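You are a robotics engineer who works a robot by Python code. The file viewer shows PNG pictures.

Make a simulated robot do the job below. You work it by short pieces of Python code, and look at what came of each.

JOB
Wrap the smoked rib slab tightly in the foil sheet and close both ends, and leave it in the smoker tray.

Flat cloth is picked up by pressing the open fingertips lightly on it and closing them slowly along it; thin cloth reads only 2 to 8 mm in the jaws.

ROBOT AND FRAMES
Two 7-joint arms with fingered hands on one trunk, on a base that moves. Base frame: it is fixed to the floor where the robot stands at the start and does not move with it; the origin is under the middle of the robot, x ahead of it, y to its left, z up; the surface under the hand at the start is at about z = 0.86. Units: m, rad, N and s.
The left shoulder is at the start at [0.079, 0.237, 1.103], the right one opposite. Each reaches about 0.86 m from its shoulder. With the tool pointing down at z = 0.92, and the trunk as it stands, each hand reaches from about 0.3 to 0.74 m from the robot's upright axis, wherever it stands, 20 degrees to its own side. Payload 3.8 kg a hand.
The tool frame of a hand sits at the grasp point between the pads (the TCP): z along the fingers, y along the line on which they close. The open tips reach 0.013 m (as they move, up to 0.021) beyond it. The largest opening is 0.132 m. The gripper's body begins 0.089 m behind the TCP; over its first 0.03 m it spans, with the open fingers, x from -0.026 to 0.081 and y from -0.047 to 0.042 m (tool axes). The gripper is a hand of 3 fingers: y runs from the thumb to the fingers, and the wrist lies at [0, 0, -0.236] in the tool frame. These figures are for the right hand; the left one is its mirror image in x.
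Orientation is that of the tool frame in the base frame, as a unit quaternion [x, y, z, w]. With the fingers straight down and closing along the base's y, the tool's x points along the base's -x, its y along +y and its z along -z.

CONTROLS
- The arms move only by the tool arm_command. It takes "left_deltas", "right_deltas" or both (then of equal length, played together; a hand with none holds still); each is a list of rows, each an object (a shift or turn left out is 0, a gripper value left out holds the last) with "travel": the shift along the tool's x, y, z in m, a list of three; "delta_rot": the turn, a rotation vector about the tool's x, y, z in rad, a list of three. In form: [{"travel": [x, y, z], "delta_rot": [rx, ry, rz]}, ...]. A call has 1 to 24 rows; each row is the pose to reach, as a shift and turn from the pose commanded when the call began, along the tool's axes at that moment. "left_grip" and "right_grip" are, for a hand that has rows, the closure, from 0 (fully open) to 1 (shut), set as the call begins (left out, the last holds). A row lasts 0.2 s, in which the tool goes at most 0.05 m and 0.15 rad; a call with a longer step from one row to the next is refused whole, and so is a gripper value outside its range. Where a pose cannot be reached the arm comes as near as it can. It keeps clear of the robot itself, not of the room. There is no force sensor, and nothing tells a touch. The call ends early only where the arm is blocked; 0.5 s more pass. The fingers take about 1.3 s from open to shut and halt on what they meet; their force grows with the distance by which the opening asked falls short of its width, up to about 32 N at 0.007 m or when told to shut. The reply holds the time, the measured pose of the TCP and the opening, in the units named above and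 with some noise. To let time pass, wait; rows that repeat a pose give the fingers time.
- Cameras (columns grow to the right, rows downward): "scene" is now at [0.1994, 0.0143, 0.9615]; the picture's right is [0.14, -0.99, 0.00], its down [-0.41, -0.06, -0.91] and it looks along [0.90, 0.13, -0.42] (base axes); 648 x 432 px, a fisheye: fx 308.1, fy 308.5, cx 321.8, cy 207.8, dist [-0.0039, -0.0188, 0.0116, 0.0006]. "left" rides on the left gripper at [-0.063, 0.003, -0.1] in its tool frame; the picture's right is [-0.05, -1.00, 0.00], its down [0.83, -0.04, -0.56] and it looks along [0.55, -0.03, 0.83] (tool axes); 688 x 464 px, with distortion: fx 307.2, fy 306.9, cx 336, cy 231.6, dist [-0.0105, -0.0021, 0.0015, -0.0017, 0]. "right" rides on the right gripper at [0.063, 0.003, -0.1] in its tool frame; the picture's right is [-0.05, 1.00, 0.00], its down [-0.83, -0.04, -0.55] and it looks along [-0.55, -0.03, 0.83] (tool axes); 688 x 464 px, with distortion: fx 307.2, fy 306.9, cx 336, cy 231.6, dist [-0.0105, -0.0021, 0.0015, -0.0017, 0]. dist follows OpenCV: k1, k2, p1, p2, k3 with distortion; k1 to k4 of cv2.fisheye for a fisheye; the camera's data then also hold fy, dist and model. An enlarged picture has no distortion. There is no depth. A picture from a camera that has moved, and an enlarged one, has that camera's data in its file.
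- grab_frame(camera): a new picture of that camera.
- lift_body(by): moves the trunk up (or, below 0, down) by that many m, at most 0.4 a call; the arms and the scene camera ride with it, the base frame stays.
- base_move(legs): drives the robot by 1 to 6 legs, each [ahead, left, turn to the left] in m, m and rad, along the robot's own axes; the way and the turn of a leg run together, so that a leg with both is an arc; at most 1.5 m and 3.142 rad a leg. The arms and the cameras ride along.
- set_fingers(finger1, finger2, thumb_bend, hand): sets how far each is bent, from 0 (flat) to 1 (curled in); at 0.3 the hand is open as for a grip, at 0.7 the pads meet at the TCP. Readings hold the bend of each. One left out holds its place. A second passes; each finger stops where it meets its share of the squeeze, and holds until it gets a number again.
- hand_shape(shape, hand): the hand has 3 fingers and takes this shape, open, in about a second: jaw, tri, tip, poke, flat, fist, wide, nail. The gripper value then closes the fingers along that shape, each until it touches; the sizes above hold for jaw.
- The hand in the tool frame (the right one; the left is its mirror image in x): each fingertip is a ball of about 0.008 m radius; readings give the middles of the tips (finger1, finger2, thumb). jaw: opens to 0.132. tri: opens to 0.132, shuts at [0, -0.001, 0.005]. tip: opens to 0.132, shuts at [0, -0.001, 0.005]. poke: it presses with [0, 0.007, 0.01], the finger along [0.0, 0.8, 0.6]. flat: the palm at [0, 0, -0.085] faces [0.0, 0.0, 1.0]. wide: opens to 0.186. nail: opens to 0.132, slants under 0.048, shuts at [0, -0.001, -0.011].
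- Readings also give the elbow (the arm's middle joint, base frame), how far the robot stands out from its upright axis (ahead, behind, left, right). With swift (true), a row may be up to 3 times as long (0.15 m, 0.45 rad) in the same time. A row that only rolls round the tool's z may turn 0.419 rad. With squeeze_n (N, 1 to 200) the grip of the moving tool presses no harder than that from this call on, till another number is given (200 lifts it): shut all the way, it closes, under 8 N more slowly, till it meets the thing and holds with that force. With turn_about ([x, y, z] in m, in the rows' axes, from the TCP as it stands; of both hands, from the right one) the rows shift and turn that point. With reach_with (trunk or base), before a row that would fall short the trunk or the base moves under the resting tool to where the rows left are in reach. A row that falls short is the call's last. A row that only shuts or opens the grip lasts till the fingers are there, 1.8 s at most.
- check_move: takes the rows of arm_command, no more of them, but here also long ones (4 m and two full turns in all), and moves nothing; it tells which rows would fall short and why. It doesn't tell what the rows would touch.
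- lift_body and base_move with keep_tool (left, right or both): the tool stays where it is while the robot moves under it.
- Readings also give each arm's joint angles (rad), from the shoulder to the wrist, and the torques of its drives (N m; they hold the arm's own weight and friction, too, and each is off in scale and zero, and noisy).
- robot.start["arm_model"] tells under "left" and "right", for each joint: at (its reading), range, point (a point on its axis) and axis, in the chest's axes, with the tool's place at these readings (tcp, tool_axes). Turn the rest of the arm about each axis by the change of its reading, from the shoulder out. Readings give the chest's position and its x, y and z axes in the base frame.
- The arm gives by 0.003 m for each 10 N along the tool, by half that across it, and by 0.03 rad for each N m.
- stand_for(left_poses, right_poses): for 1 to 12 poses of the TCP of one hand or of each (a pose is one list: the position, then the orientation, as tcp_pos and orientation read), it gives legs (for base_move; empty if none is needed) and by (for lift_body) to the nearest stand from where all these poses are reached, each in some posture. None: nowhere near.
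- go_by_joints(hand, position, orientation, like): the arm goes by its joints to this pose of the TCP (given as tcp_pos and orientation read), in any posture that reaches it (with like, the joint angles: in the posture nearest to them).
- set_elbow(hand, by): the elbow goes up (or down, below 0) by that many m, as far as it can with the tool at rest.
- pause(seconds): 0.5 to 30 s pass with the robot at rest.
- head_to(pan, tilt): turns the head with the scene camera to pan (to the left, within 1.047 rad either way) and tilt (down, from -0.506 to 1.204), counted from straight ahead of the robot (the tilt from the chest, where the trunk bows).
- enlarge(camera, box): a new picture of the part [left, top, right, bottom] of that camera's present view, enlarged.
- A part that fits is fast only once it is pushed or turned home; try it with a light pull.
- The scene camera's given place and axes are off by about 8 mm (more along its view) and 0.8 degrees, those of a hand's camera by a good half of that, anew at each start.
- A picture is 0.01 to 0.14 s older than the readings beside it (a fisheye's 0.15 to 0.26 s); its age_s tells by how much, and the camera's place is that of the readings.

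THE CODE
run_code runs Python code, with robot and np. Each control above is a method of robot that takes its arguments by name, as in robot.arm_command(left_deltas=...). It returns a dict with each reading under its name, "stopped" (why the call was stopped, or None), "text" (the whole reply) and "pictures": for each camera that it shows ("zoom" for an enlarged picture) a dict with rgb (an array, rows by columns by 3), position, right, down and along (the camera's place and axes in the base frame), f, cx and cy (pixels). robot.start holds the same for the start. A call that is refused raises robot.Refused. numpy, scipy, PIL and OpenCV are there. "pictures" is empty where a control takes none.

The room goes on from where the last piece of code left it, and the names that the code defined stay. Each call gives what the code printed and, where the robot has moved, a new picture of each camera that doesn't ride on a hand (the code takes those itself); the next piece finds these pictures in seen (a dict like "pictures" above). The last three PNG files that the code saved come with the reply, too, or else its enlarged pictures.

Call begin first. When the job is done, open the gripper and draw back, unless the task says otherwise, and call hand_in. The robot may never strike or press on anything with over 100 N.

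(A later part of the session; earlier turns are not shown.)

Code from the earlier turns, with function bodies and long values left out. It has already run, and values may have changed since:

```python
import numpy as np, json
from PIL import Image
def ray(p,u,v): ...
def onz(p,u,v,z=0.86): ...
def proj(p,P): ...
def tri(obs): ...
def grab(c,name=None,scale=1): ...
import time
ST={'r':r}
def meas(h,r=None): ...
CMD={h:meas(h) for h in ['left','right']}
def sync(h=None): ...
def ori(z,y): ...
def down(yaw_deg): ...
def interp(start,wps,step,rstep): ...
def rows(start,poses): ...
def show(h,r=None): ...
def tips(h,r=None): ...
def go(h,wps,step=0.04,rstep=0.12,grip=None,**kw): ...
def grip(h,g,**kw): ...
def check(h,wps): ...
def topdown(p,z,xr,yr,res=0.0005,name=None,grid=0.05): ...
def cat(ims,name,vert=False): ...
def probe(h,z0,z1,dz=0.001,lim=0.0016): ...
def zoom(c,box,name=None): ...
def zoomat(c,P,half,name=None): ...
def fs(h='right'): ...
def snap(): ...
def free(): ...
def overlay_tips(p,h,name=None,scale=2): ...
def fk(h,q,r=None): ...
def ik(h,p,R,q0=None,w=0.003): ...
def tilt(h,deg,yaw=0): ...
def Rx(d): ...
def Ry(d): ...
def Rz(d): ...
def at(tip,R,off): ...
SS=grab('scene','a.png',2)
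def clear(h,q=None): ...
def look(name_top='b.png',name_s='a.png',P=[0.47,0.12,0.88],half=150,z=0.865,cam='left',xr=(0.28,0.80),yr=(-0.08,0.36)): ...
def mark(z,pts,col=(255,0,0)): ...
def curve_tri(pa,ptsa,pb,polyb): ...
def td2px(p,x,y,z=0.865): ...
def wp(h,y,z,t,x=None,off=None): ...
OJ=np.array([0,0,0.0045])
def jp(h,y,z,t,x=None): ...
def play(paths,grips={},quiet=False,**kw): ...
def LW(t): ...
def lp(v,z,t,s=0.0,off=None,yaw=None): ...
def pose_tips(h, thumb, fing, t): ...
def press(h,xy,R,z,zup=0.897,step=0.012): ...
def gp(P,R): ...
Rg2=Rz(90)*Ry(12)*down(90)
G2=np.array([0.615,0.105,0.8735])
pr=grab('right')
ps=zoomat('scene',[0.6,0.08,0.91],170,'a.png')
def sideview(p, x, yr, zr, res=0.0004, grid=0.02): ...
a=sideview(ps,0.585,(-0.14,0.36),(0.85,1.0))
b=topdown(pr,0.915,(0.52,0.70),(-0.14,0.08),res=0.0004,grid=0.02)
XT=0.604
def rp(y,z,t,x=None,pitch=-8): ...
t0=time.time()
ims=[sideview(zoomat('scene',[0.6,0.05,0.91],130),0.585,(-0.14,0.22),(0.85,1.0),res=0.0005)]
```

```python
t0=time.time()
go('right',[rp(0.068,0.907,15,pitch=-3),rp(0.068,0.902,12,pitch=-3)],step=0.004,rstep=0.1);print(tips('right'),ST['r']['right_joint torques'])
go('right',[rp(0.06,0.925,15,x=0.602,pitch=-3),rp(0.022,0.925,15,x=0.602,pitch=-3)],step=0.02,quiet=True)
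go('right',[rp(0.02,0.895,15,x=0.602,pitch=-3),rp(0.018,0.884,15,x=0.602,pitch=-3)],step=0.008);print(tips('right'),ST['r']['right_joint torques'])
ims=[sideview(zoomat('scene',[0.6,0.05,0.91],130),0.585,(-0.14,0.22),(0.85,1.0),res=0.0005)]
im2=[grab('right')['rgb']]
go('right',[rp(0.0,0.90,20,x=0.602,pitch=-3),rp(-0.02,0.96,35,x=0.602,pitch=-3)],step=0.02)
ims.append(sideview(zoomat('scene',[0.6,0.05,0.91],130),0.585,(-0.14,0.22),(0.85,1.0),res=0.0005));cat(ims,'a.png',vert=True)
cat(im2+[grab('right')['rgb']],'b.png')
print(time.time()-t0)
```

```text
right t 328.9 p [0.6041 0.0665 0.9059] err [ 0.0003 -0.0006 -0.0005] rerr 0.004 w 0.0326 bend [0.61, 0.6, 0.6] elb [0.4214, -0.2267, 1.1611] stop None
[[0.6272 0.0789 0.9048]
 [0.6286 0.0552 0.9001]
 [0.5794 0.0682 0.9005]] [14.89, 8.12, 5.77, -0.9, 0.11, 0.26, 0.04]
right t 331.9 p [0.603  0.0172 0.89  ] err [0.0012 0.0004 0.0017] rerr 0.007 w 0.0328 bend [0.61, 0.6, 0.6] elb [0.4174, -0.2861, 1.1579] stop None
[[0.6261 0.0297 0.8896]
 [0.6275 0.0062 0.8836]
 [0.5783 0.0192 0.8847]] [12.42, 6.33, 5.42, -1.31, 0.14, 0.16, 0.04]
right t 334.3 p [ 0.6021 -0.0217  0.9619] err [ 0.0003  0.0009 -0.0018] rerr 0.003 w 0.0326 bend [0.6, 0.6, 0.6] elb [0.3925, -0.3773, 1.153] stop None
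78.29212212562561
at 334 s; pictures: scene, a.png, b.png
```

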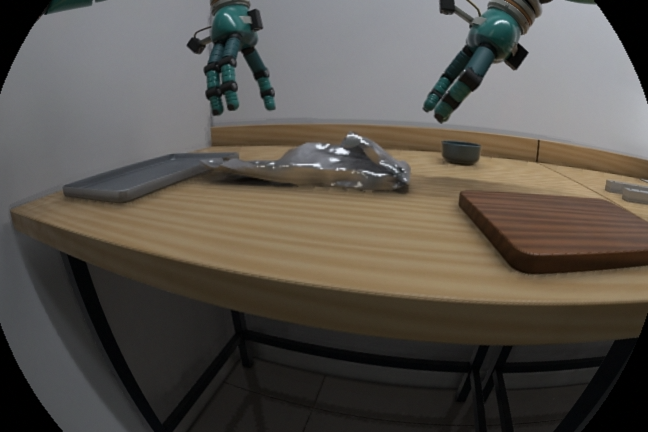

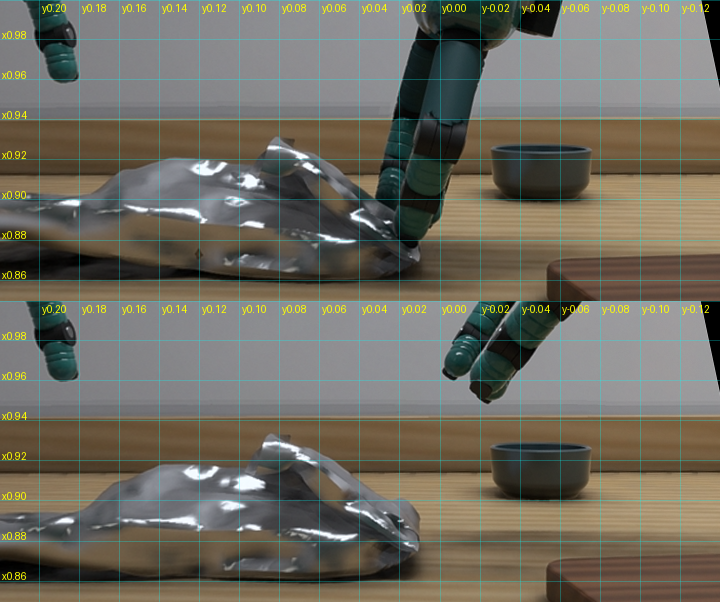

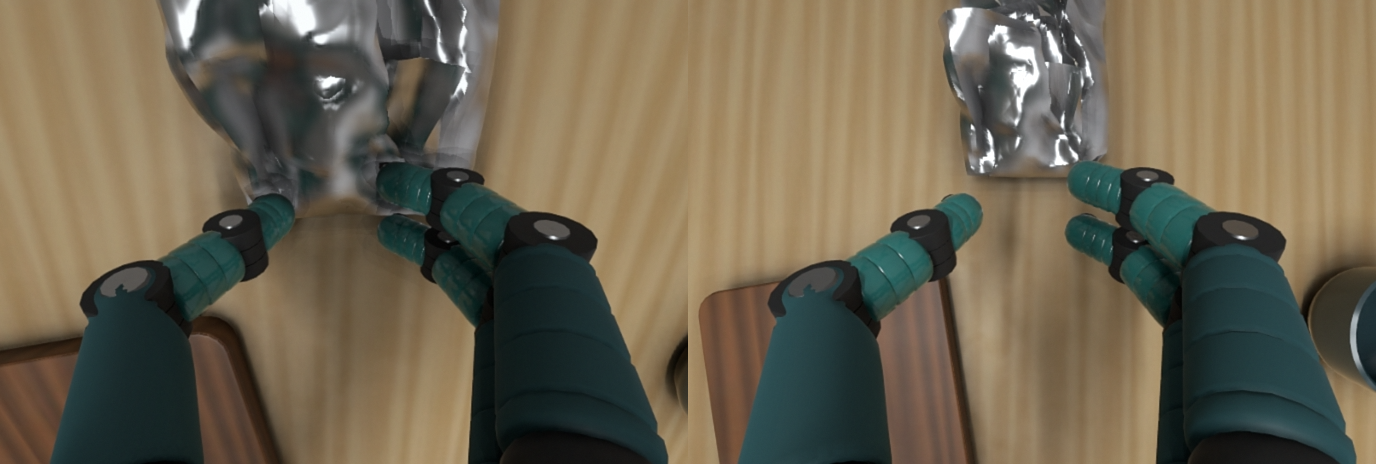

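```python
t0=time.time()
ST['r']=robot.head_to(pan=-0.85,tilt=0.1)
ST['r']=robot.pause(seconds=0.5)
S2=grab('scene')
cat([Image.fromarray(SS['rgb']).crop((260,120,480,300)).resize((660,540),Image.LANCZOS),Image.fromarray(S2['rgb']).crop((260,120,480,300)).resize((660,540),Image.LANCZOS)],'a.png')
cat([topdown(SS,0.86,(0.33,0.70),(-0.72,-0.25),res=0.0008),topdown(S2,0.86,(0.33,0.70),(-0.72,-0.25),res=0.0008)],'b.png')
ST['r']=robot.head_to(pan=0.2,tilt=0.25)
print(SS['position'],S2['position'],time.time()-t0)
```

```text
[ 0.171  -0.0734  1.0016] [ 0.1864 -0.0734  0.9735] 6.5526111125946045
at 338 s; pictures: scene, a.png, b.png
```

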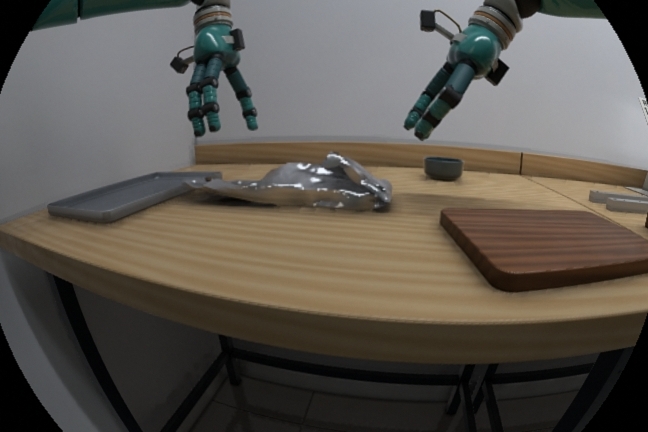

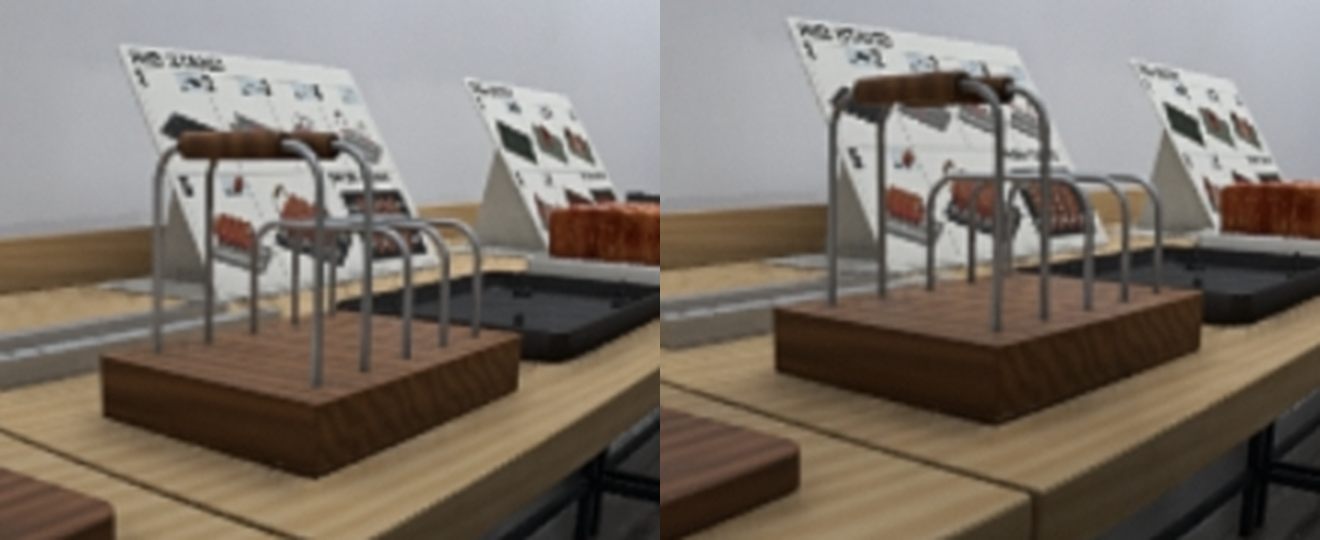

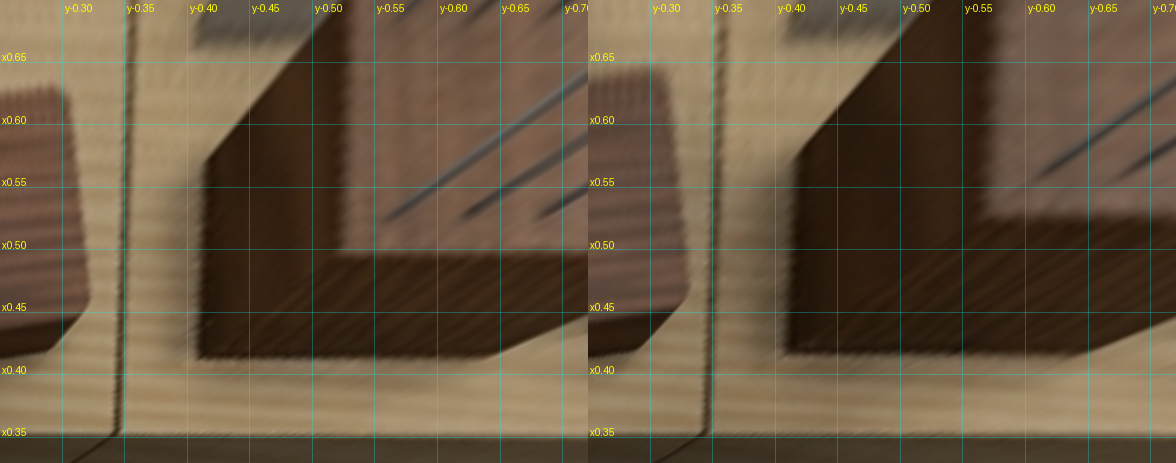

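```python
t0=time.time()
sync()
wl=[([0.62,0.30,1.0],down(90)),([0.63,0.33,0.99],tilt('left',25))]
check('left',wl)
play({'left':interp(CMD['left'],wl,0.03,0.145),'right':interp(CMD['right'],[([0.615,0.09,0.99],tilt('right',40))],0.03,0.1)},{'left':0.66,'right':0.0});print(clear('left'),clear('right'))
pr=grab('right');pl=grab('left')
cat([topdown(pr,0.88,(0.52,0.72),(-0.02,0.34),res=0.0004,grid=0.02),sideview(zoomat('scene',[0.6,0.17,0.89],130),0.585,(-0.02,0.34),(0.85,0.97),res=0.0004)],'a.png',vert=True)
topdown(pl,0.885,(0.52,0.72),(0.15,0.40),res=0.0004,grid=0.02,name='b.png')
print(time.time()-t0)
```

```text
every row is in reach
left fingertips at the last pose, as now bent (base frame): [[0.699, 0.318, 0.989], [0.698, 0.339, 0.979], [0.562, 0.328, 0.985]]
left t 343.9 p [0.6309 0.331  0.9885] err [ 0.0009  0.001  -0.0015] rerr 0.003 w 0.0459 bend [0.57, 0.56, 0.56] elb [0.3423, 0.4518, 1.1249] stop None
right t 343.9 p [0.6138 0.0899 0.991 ] err [-0.0012 -0.0001  0.001 ] rerr 0.005 w 0.1315 bend [0.3, 0.3, 0.25] elb [0.4189, -0.2874, 1.15] stop None
0.148 0.196
15.110940217971802
at 344 s; pictures: scene, a.png, b.png
```

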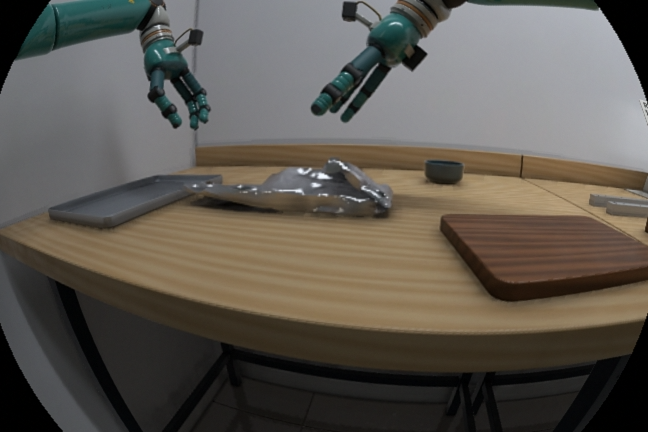

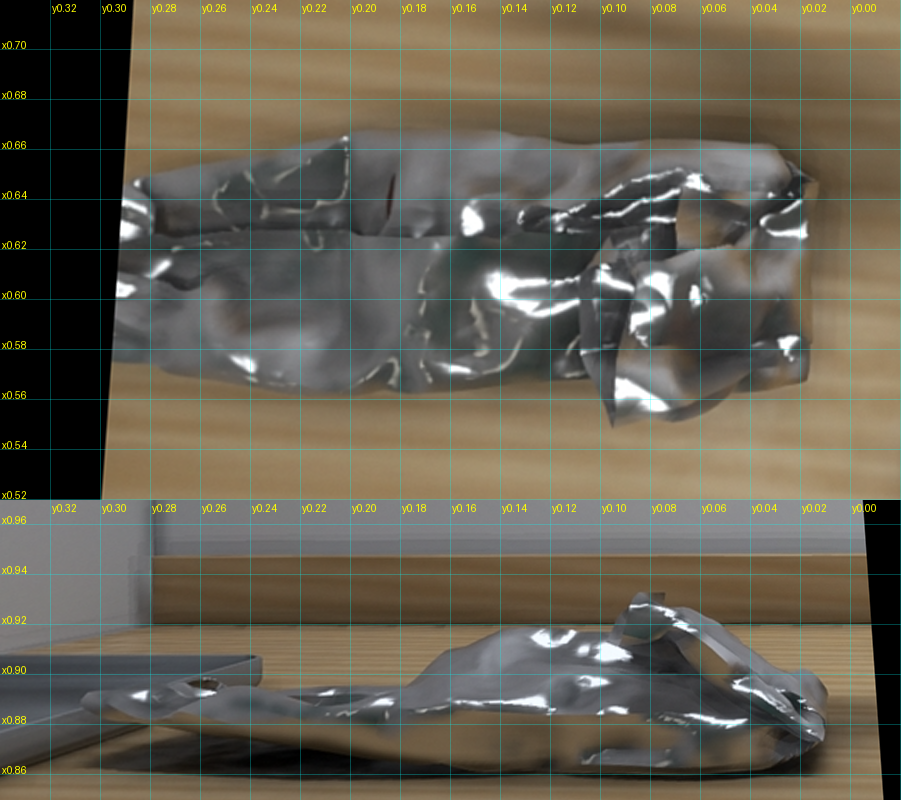

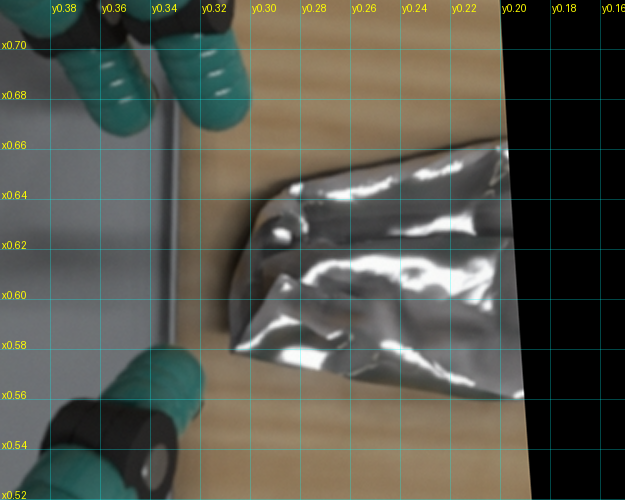

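```python
t0=time.time()
Rr=Rx(12)*down(180)
GR=np.array([0.614,0.095,0.8735])
wr=[([0.61,0.05,0.99],down(90)),gp(GR+[0,-0.02,0.10],Rr)]
check('right',wr+[gp(GR,Rr)])
def lq(y,z,t,x=0.613,pitch=-4): return at([x,y,z],Ry(pitch)*tilt('left',t),OJ)
play({'right':interp(CMD['right'],wr,0.03,0.145),'left':interp(CMD['left'],[lq(0.215,0.92,20)],0.015,0.1)},{'left':0.55})
go('left',[lq(0.212,0.89,20),lq(0.210,0.8745,20)],step=0.01);print(tips('left'))
go('left',[lq(0.215,0.90,20),lq(0.31,0.95,35)],step=0.03,grip=0.72)
go('right',[gp(GR+[0,-0.005,0.03],Rr),gp(GR,Rr)],step=0.02);print(tips('right'))
pr=grab('right');pl=grab('left');cat([pr['rgb'],pl['rgb']],'b.png')
sideview(zoomat('scene',[0.6,0.17,0.89],130),0.585,(-0.02,0.34),(0.85,0.97),res=0.0004).save('a.png')
print(time.time()-t0)
```

```text
every row is in reach
right fingertips at the last pose, as now bent (base frame): [[0.541, 0.084, 0.871], [0.541, 0.107, 0.876], [0.691, 0.095, 0.874]]
right t 349.4 p [0.6132 0.0732 0.9785] err [-0.0008 -0.0009  0.0006] rerr 0.007 w 0.1315 bend [0.3, 0.3, 0.25] elb [0.4193, -0.198, 1.1615] stop None
left t 349.4 p [0.6152 0.2161 0.9248] err [ 0.0025 -0.0004  0.0006] rerr 0.004 w 0.0592 bend [0.52, 0.52, 0.52] elb [0.3447, 0.4479, 1.1012] stop None
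left t 350.9 p [0.6134 0.211  0.8767] err [ 0.0007 -0.0005 -0.002 ] rerr 0.004 w 0.0593 bend [0.52, 0.52, 0.52] elb [0.3429, 0.4478, 1.0806] stop None
[[0.652  0.1978 0.8786]
 [0.6512 0.2201 0.8707]
 [0.5754 0.2096 0.8702]]
left t 352.4 p [0.6126 0.3142 0.9526] err [-0.0001  0.0016 -0.0011] rerr 0.007 w 0.0362 bend [0.59, 0.59, 0.59] elb [0.3073, 0.4857, 1.0981] stop None
right t 354.0 p [0.6141 0.0926 0.8795] err [ 0.0001 -0.0015  0.0016] rerr 0.007 w 0.1315 bend [0.3, 0.3, 0.25] elb [0.4255, -0.1875, 1.109] stop None
[[0.5403 0.0822 0.8718]
 [0.5409 0.1056 0.8769]
 [0.6897 0.0934 0.8746]]
45.121822357177734
at 354 s; pictures: scene, b.png, a.png
```

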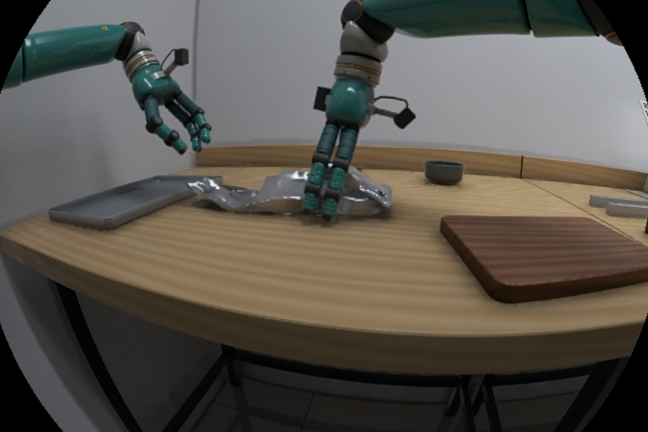

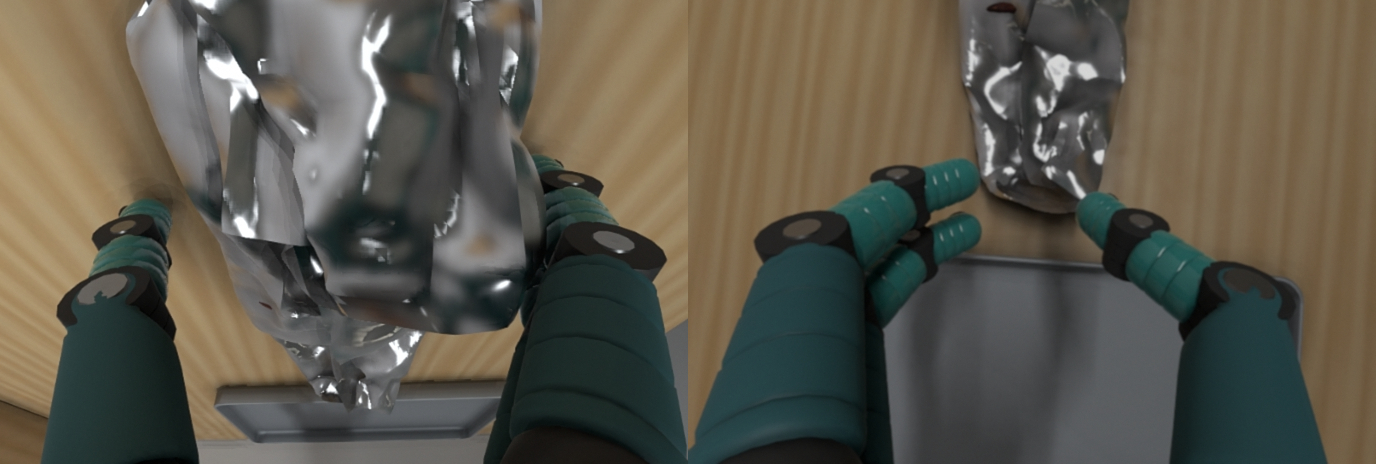

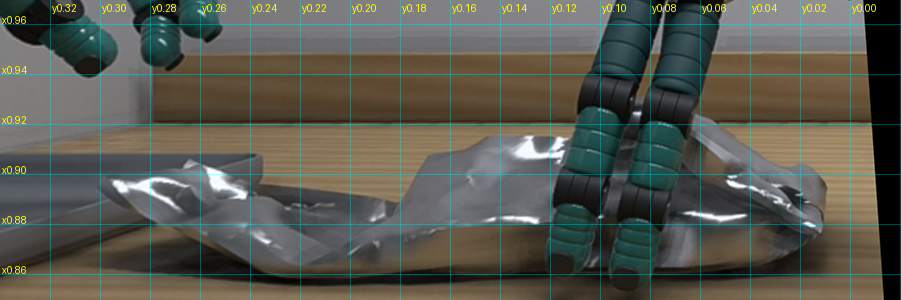

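```python
t0=time.time()
grip('right',0.7,squeeze_n=12);fs('right')
GR2=GR+[0.003,-0.05,0]
go('right',[gp(GR+[0,0,0.022],Rr),gp(GR2+[0,0,0.022],Rr)],step=0.015);fs('right')
go('left',[lq(0.295,0.91,42,0.615,-7),lq(0.285,0.879,45,0.615,-7),lq(0.232,0.879,45,0.615,-7)],step=0.018);print(clear('left'))
go('right',[gp(GR2+[0,0,0.006],Rr),gp(GR2+[0,0,-0.0005],Rr)],step=0.008)
def sv(yr=(-0.06,0.32)): return sideview(zoomat('scene',[0.6,(yr[0]+yr[1])/2,0.91],140),0.585,yr,(0.85,1.0),res=0.0005)
ims=[sv()];im2=[grab('left')['rgb']]
go('left',[lq(0.228,0.897,45,0.615,-7),lq(0.213,0.915,45,0.615,-7),lq(0.19,0.928,45,0.615,-7),lq(0.165,0.933,45,0.615,-7)],step=0.011)
ims.append(sv());cat(ims,'a.png',vert=True)
cat(im2+[grab('left')['rgb']],'b.png')
print(time.time()-t0)
```

```text
right t 355.5 p [0.6141 0.0927 0.8799] err [ 0.0001 -0.0014  0.002 ] rerr 0.008 w 0.0771 bend [0.48, 0.49, 0.44] elb [0.4253, -0.1917, 1.1086] stop None
jaw 0.0771 [0.48, 0.49, 0.44] [[0.012, 0.0435, 0.0053], [-0.0125, 0.0438, 0.0057], [-0.0004, -0.0569, 0.0038]] None
right t 357.4 p [0.6156 0.0444 0.9002] err [-0.0014  0.0003  0.0003] rerr 0.007 w 0.0771 bend [0.48, 0.48, 0.45] elb [0.4262, -0.2363, 1.1203] stop None
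jaw 0.0771 [0.48, 0.48, 0.45] [[0.0122, 0.0451, 0.0057], [-0.0126, 0.0441, 0.0061], [-0.0005, -0.0531, 0.0043]] None
left t 359.4 p [0.6149 0.2361 0.881 ] err [ 0.0003  0.0009 -0.0012] rerr 0.007 w 0.0362 bend [0.59, 0.59, 0.59] elb [0.3056, 0.4779, 1.0211] stop None
0.122
right t 360.6 p [0.6177 0.0444 0.8802] err [0.0007 0.0003 0.0028] rerr 0.008 w 0.0767 bend [0.48, 0.48, 0.45] elb [0.4277, -0.2365, 1.1103] stop None
left t 364.0 p [0.6155 0.1682 0.9336] err [ 0.0009  0.     -0.0026] rerr 0.007 w 0.0362 bend [0.59, 0.59, 0.59] elb [0.3293, 0.4586, 1.036] stop None
217.11181497573853
at 364 s; pictures: scene, a.png, b.png
```

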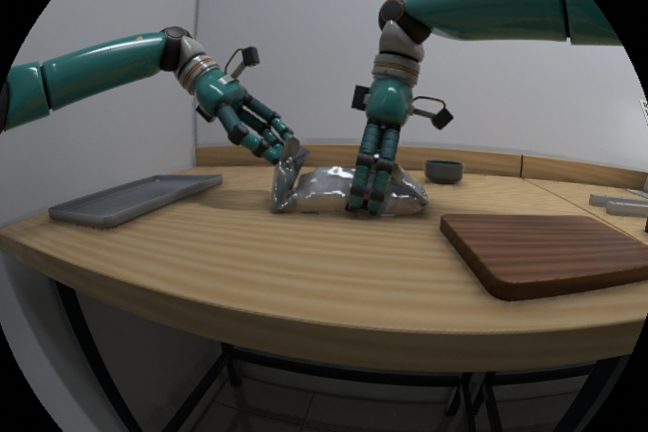

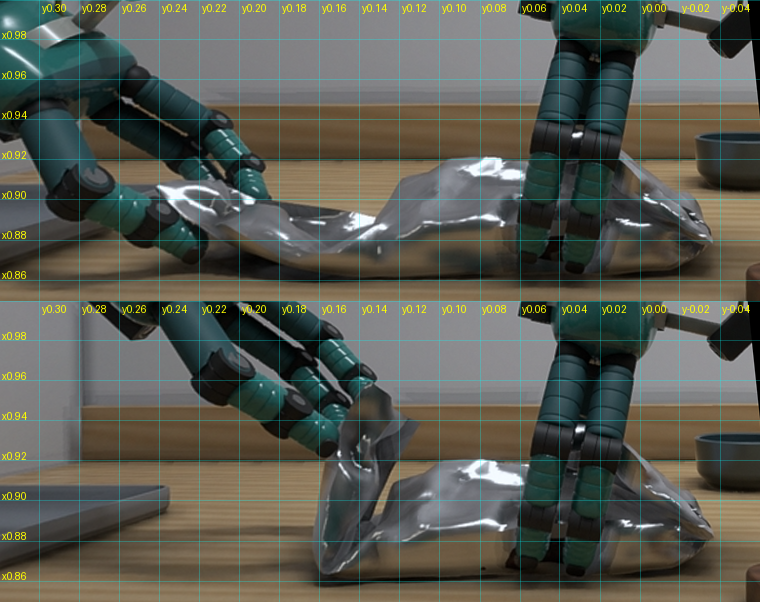

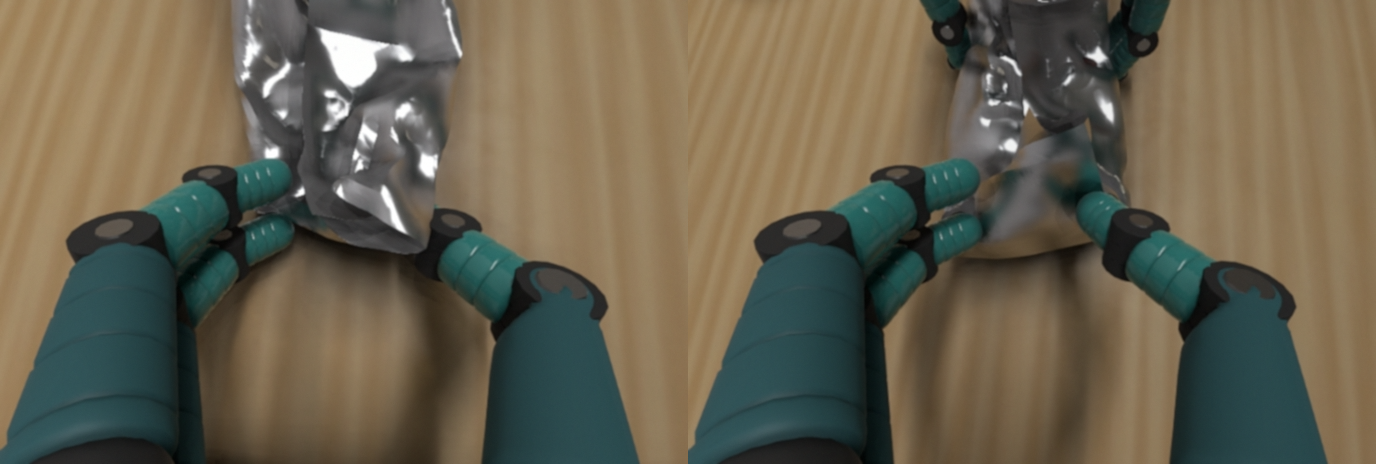

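```python
t0=time.time()
go('left',[lq(0.166,0.921,45,0.612,-7),lq(0.148,0.919,45,0.612,-7),lq(0.13,0.916,43,0.612,-7),lq(0.118,0.909,40,0.612,-7)],step=0.009);print(tips('left'))
ims=[sv()];im2=[grab('left')['rgb'],grab('right')['rgb']]
cat(ims,'a.png',vert=True);cat(im2,'b.png')
print(time.time()-t0)
```

```text
left t 366.5 p [0.6126 0.1195 0.9108] err [ 0.001  -0.0014 -0.0016] rerr 0.004 w 0.0368 bend [0.59, 0.59, 0.59] elb [0.3525, 0.4359, 1.0334] stop None
[[0.6395 0.1067 0.9183]
 [0.6406 0.1254 0.9027]
 [0.5844 0.1169 0.9041]]
47.03697395324707
at 366 s; pictures: scene, a.png, b.png
```

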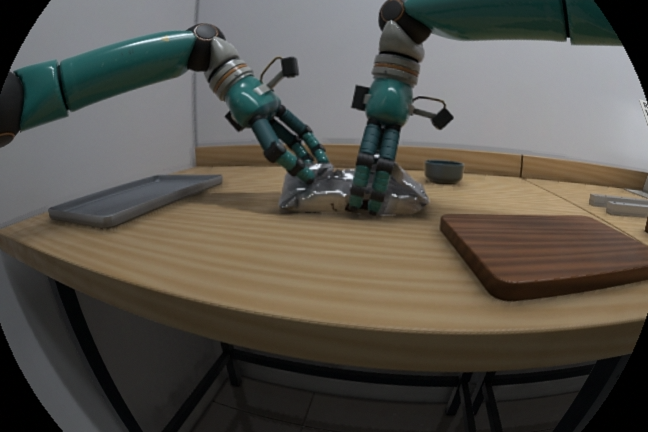

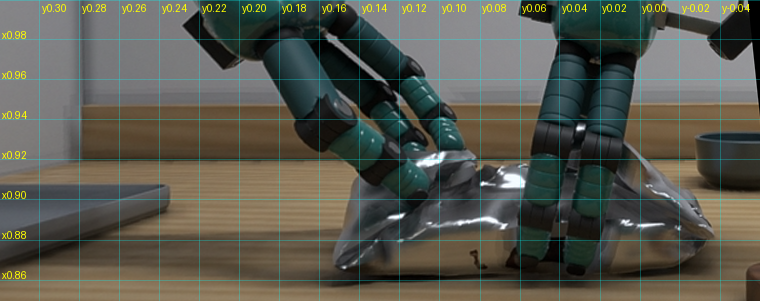

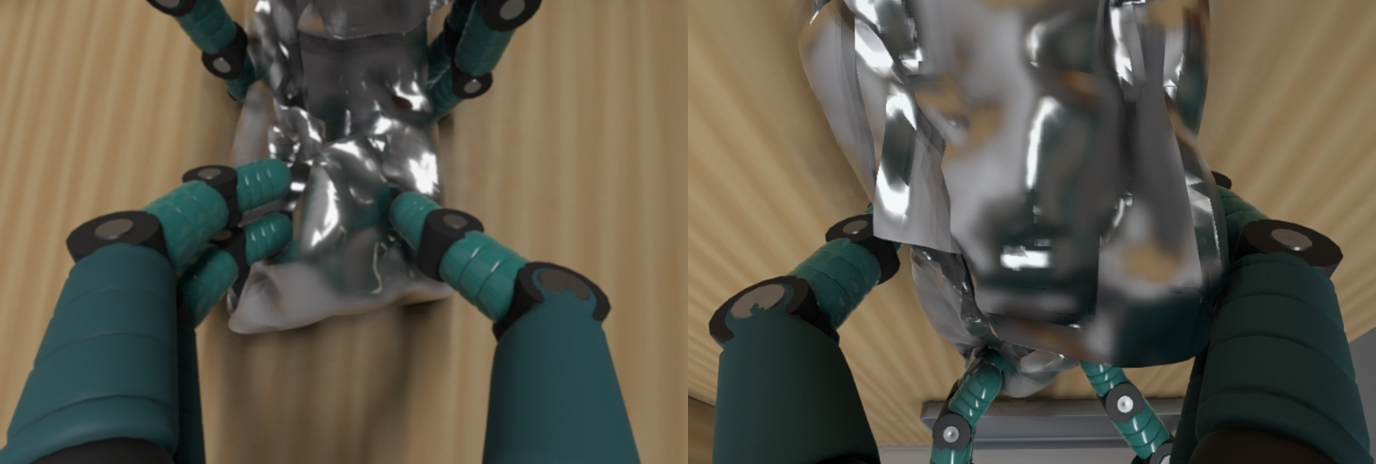

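```python
t0=time.time()
go('left',[lq(0.12,0.925,40,0.61,-7)],step=0.015,grip=0.84,quiet=True)
go('left',[lq(0.112,0.925,40,0.607,-10),lq(0.106,0.9045,40,0.607,-10)],step=0.007);print(tips('left'))
im2=[grab('left')['rgb']]
go('left',[lq(0.125,0.925,35,0.61,-7),lq(0.158,0.915,25,0.614,-4)],step=0.015,grip=0.66,quiet=True)
go('left',[lq(0.155,0.895,25,0.614,-4),lq(0.151,0.8835,25,0.614,-4)],step=0.007);print(tips('left'))
ims=[sv()]
go('left',[lq(0.17,0.90,25,0.614,-4),lq(0.20,0.96,35,0.614,-4)],step=0.03)
ims.append(sv());im2.append(grab('left')['rgb'])
cat(ims,'a.png',vert=True);cat(im2,'b.png')
print(time.time()-t0)
```

```text
left t 369.1 p [0.608  0.1099 0.908 ] err [0.0016 0.001  0.0001] rerr 0.009 w 0.0122 bend [0.68, 0.68, 0.67] elb [0.3458, 0.4425, 1.0273] stop None
[[0.6205 0.0989 0.9151]
 [0.6227 0.1162 0.8996]
 [0.5957 0.1073 0.9034]]
left t 372.2 p [0.6144 0.1523 0.8861] err [ 0.0007 -0.0006 -0.0015] rerr 0.005 w 0.0448 bend [0.57, 0.56, 0.57] elb [0.3606, 0.4243, 1.0487] stop None
[[0.6438 0.1392 0.8889]
 [0.6448 0.1611 0.8782]
 [0.5838 0.1504 0.88  ]]
left t 373.5 p [0.6151 0.2026 0.9611] err [ 0.0014  0.     -0.0026] rerr 0.006 w 0.0441 bend [0.56, 0.56, 0.57] elb [0.3402, 0.4544, 1.0713] stop None
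124.19823360443115
at 374 s; pictures: scene, a.png, b.png
```

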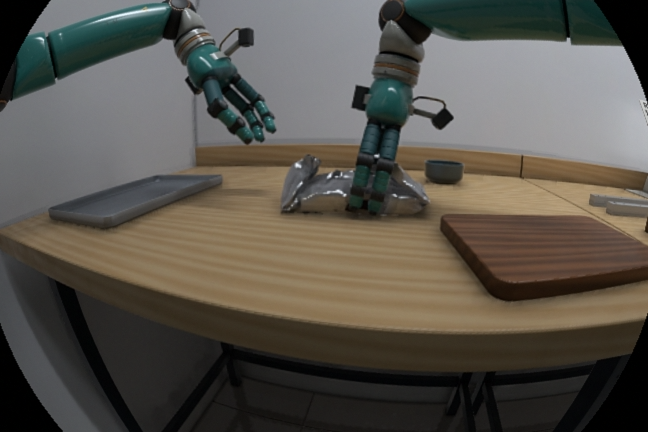

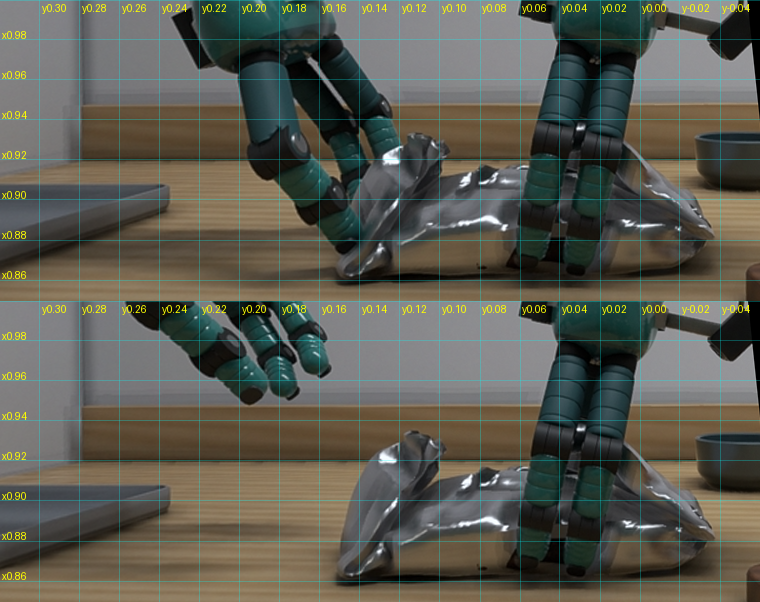

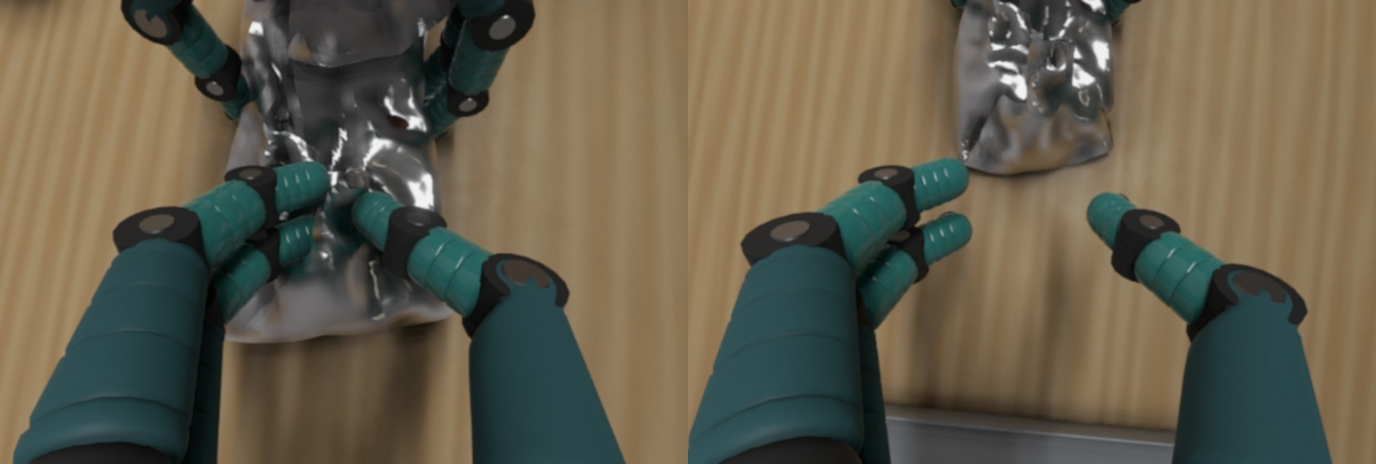

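```python
t0=time.time()
go('left',[lq(0.125,0.95,36,0.607,-8)],step=0.02,grip=0.8,quiet=True)
go('left',[lq(0.118,0.938,36,0.607,-8),lq(0.104,0.92,36,0.607,-8),lq(0.100,0.905,36,0.607,-8)],step=0.007);print(tips('left'))
ims=[sv()];im2=[grab('left')['rgb']]
go('left',[lq(0.120,0.904,36,0.607,-8)],step=0.005);print(tips('left'))
ims.append(sv());im2.append(grab('left')['rgb'])
go('left',[lq(0.125,0.925,36,0.607,-8),lq(0.17,0.97,36,0.607,-8)],step=0.025)
ims.append(sv())
cat(ims,'a.png',vert=True);cat(im2,'b.png')
print(time.time()-t0)
```

```text
left t 377.0 p [0.6079 0.1021 0.9065] err [ 0.0014 -0.0005 -0.0021] rerr 0.007 w 0.0277 bend [0.62, 0.62, 0.62] elb [0.3588, 0.4288, 1.0365] stop None
[[0.6288 0.09   0.9122]
 [0.6306 0.1094 0.8983]
 [0.5864 0.0998 0.9003]]
left t 378.7 p [0.6073 0.1219 0.9073] err [ 0.0008 -0.0007 -0.0003] rerr 0.009 w 0.0252 bend [0.62, 0.61, 0.63] elb [0.3471, 0.4427, 1.0374] stop None
[[0.6282 0.1099 0.913 ]
 [0.6309 0.1286 0.899 ]
 [0.5865 0.1188 0.9005]]
left t 380.0 p [0.6083 0.1721 0.9728] err [ 0.0018 -0.0005 -0.0008] rerr 0.009 w 0.0273 bend [0.62, 0.62, 0.62] elb [0.3383, 0.4592, 1.0712] stop None
130.28423070907593
at 380 s; pictures: scene, a.png, b.png
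```

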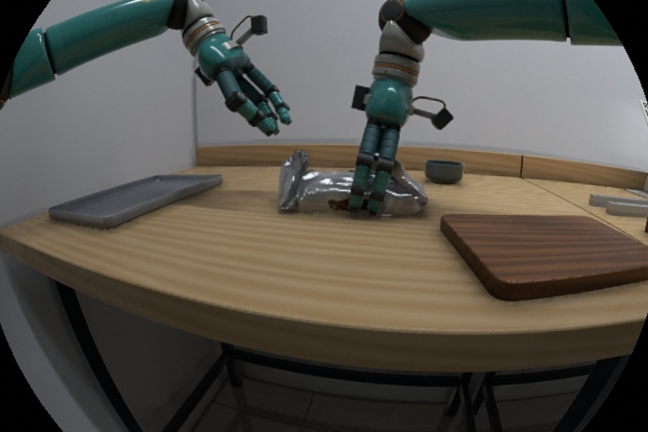

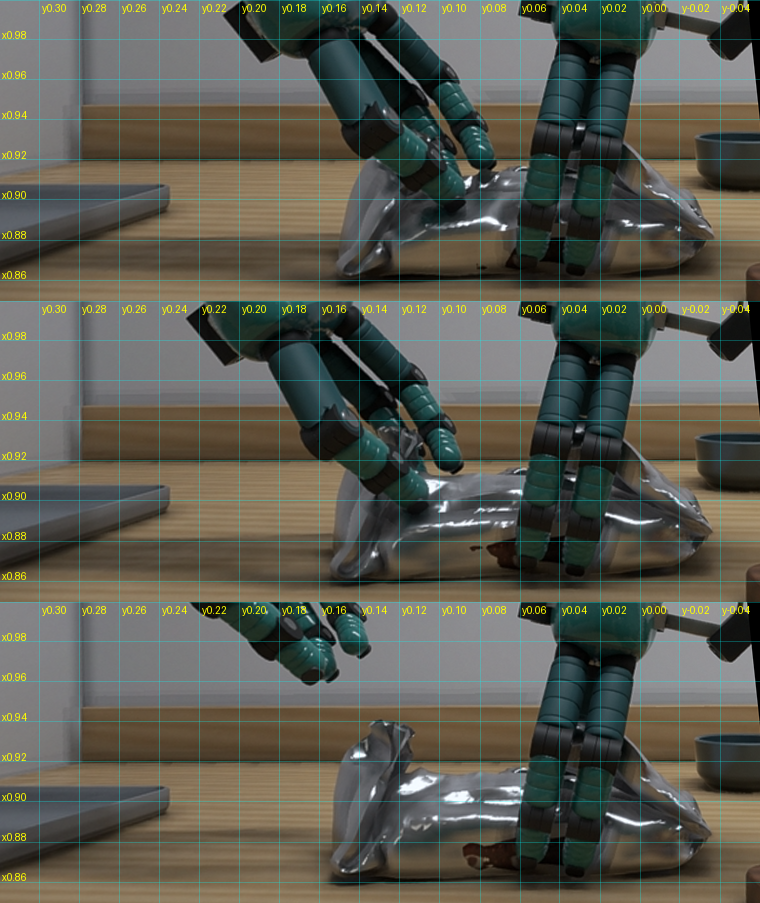

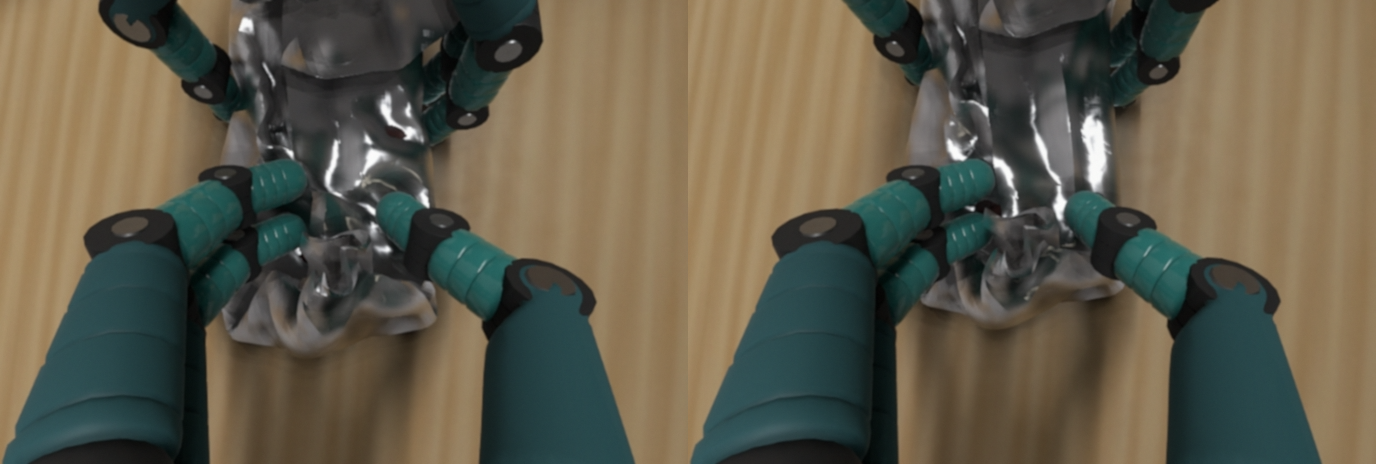

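```python
t0=time.time()
grip('right',0.05);fs('right')
RLs=Rx(-35)*down(90)
play({'right':interp(CMD['right'],[gp(GR2+[0,-0.005,0.05],Rr),gp(GR2+[-0.01,-0.06,0.10],Rx(22)*down(180))],0.025,0.1),'left':interp(CMD['left'],[([0.61,0.22,0.97],RLs)],0.02,0.145)},{'left':0.9})
pr=grab('right');pl=grab('left');cat([pr['rgb'],pl['rgb']],'b.png')
cat([sv((-0.08,0.22)),zoomat('scene',[0.6,0.06,0.89],90)['rgb']],'a.png')
print(time.time()-t0)
```

```text
right t 381.7 p [0.6179 0.0447 0.8775] err [0.0009 0.0006 0.0001] rerr 0.007 w 0.1259 bend [0.32, 0.32, 0.32] elb [0.4272, -0.2366, 1.1079] stop None
jaw 0.1259 [0.32, 0.32, 0.32] [[0.0118, 0.0709, 0.0051], [-0.0123, 0.0711, 0.0058], [-0.0007, -0.0715, 0.0043]] None
right t 384.6 p [ 0.6077 -0.0166  0.9782] err [0.0007 0.0001 0.0005] rerr 0.006 w 0.1253 bend [0.32, 0.32, 0.32] elb [0.4104, -0.326, 1.1451] stop None
left t 384.6 p [0.6121 0.2208 0.9697] err [ 0.0021  0.0008 -0.0003] rerr 0.007 w 0.0133 bend [0.66, 0.66, 0.66] elb [0.3385, 0.4595, 1.0959] stop None
34.225987672805786
at 385 s; pictures: scene, b.png, a.png
```

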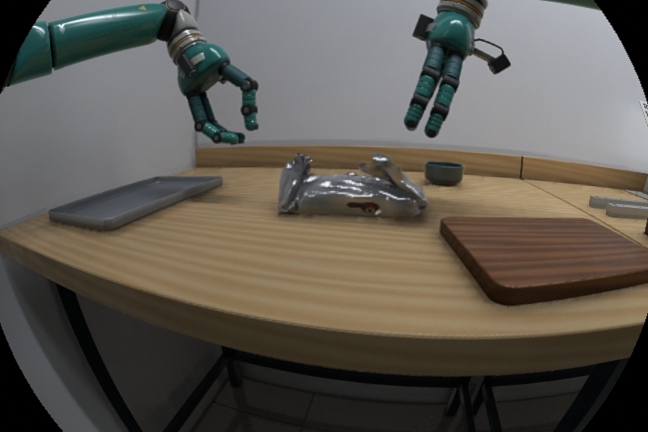

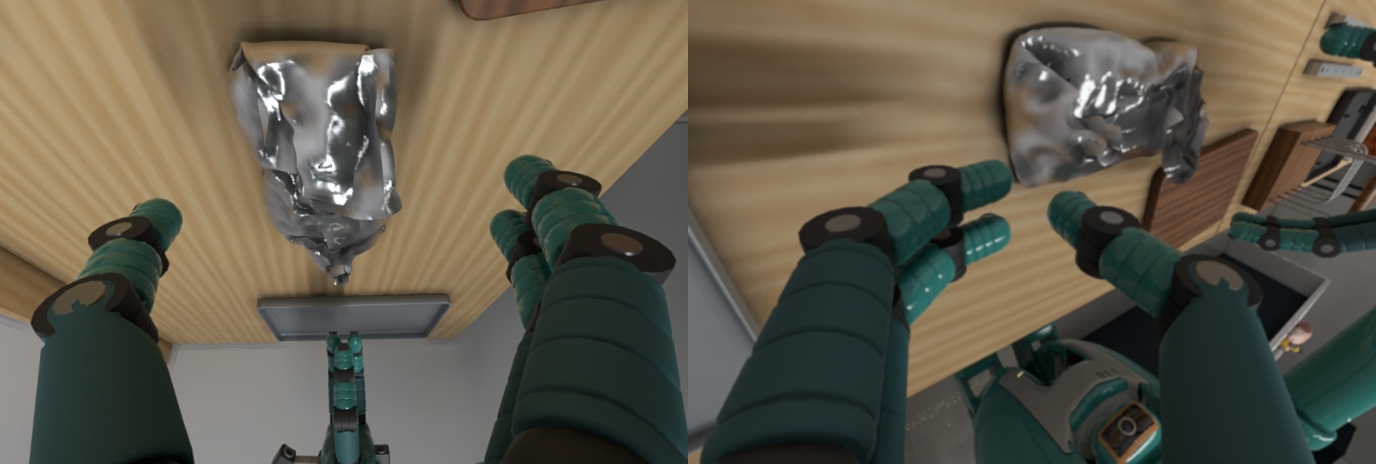

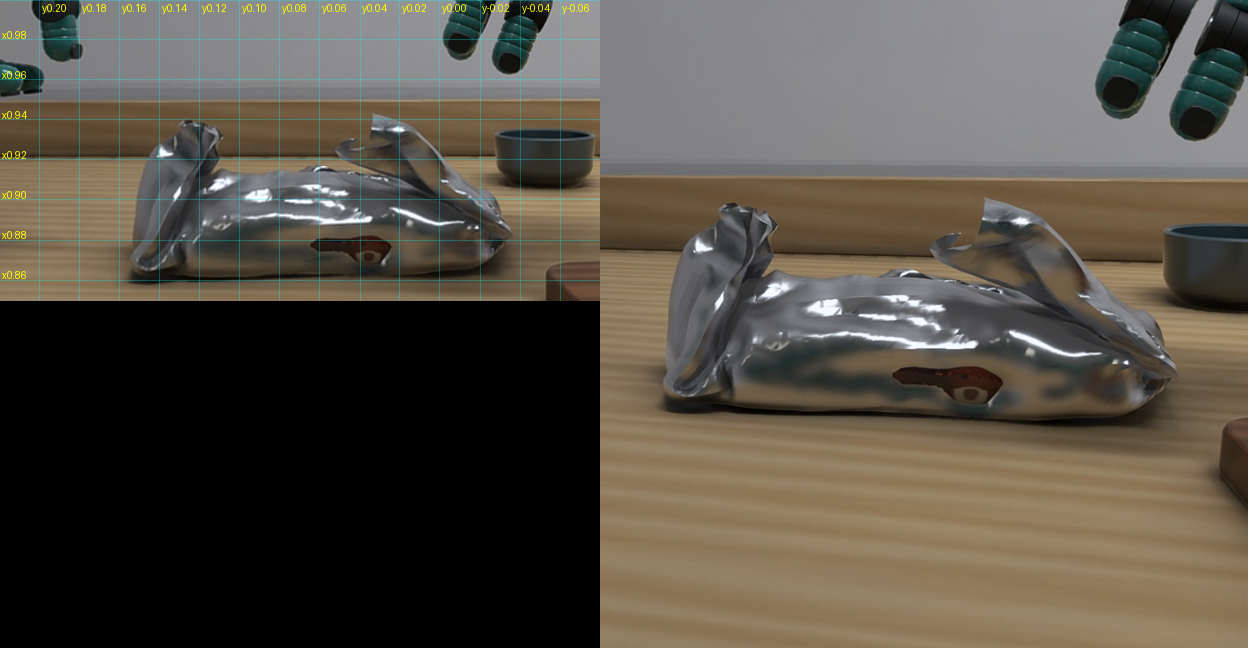

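```python
t0=time.time()
tuft=onz(pr,338,275,0.932);t1a=onz(pr,315,205,0.93);t1b=onz(pr,398,208,0.93);print(tuft,t1a,t1b)
XL=float(np.clip(tuft[0],0.595,0.625));XR=float((t1a[0]+t1b[0])/2);print(XL,XR)
OC=np.array([0,0.012,0.005])
def lc(y,z,t=35): return at([XL,y,z],Rx(-t)*down(90),OC)
def rc(y,z,t=22): return at([XR,y,z],Ry(3)*Rx(t)*down(180),OJ)
play({'left':interp(CMD['left'],[lc(0.185,0.93)],0.015,0.1),'right':interp(CMD['right'],[rc(-0.005,0.955)],0.008,0.1)},{'left':0.93,'right':0.76})
play({'left':interp(CMD['left'],[lc(0.165,0.924)],0.007,0.1),'right':interp(CMD['right'],[rc(0.005,0.93),rc(0.016,0.915),rc(0.02,0.9045)],0.008,0.1)})
go('left',[lc(0.14,0.924),lc(0.118,0.918),lc(0.104,0.908),lc(0.102,0.9025)],step=0.008);print(tips('left'),tips('right'))
pr=grab('right');pl=grab('left');cat([pr['rgb'],pl['rgb']],'b.png')
cat([zoomat('scene',[0.6,0.06,0.90],90)['rgb']],'a.png')
print(time.time()-t0)
```

```text
[0.6121 0.1194 0.932 ] [0.6214 0.0299 0.93  ] [0.5716 0.0364 0.93  ]
0.6120687550919462 0.5964927017665069
left t 385.9 p [0.6144 0.1773 0.9399] err [ 0.0023 -0.0007 -0.0011] rerr 0.007 w 0.0092 bend [0.67, 0.67, 0.68] elb [0.3486, 0.4489, 1.084] stop None
right t 385.9 p [ 0.5956 -0.0059  0.9584] err [-0.0011  0.0008 -0.0008] rerr 0.008 w 0.0639 bend [0.55, 0.54, 0.46] elb [0.4133, -0.3216, 1.1302] stop None
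left t 388.3 p [0.6136 0.1574 0.9342] err [ 0.0015 -0.0006 -0.0008] rerr 0.005 w 0.0092 bend [0.67, 0.67, 0.68] elb [0.355, 0.4366, 1.0793] stop None
right t 388.3 p [0.5974 0.0174 0.91  ] err [ 0.0007 -0.0009  0.0013] rerr 0.005 w 0.0309 bend [0.61, 0.61, 0.61] elb [0.4206, -0.3033, 1.1125] stop None
left t 391.1 p [0.6141 0.097  0.9135] err [0.002 0.002 0.   ] rerr 0.007 w 0.0093 bend [0.68, 0.68, 0.68] elb [0.3775, 0.4078, 1.0691] stop None
[[0.6256 0.1045 0.9036]
 [0.6018 0.1044 0.9027]
 [0.6145 0.0835 0.9192]] [[0.5723 0.008  0.9015]
 [0.5736 0.0312 0.9111]
 [0.6222 0.019  0.9052]]
99.01275444030762
at 391 s; pictures: scene, b.png, a.png
```

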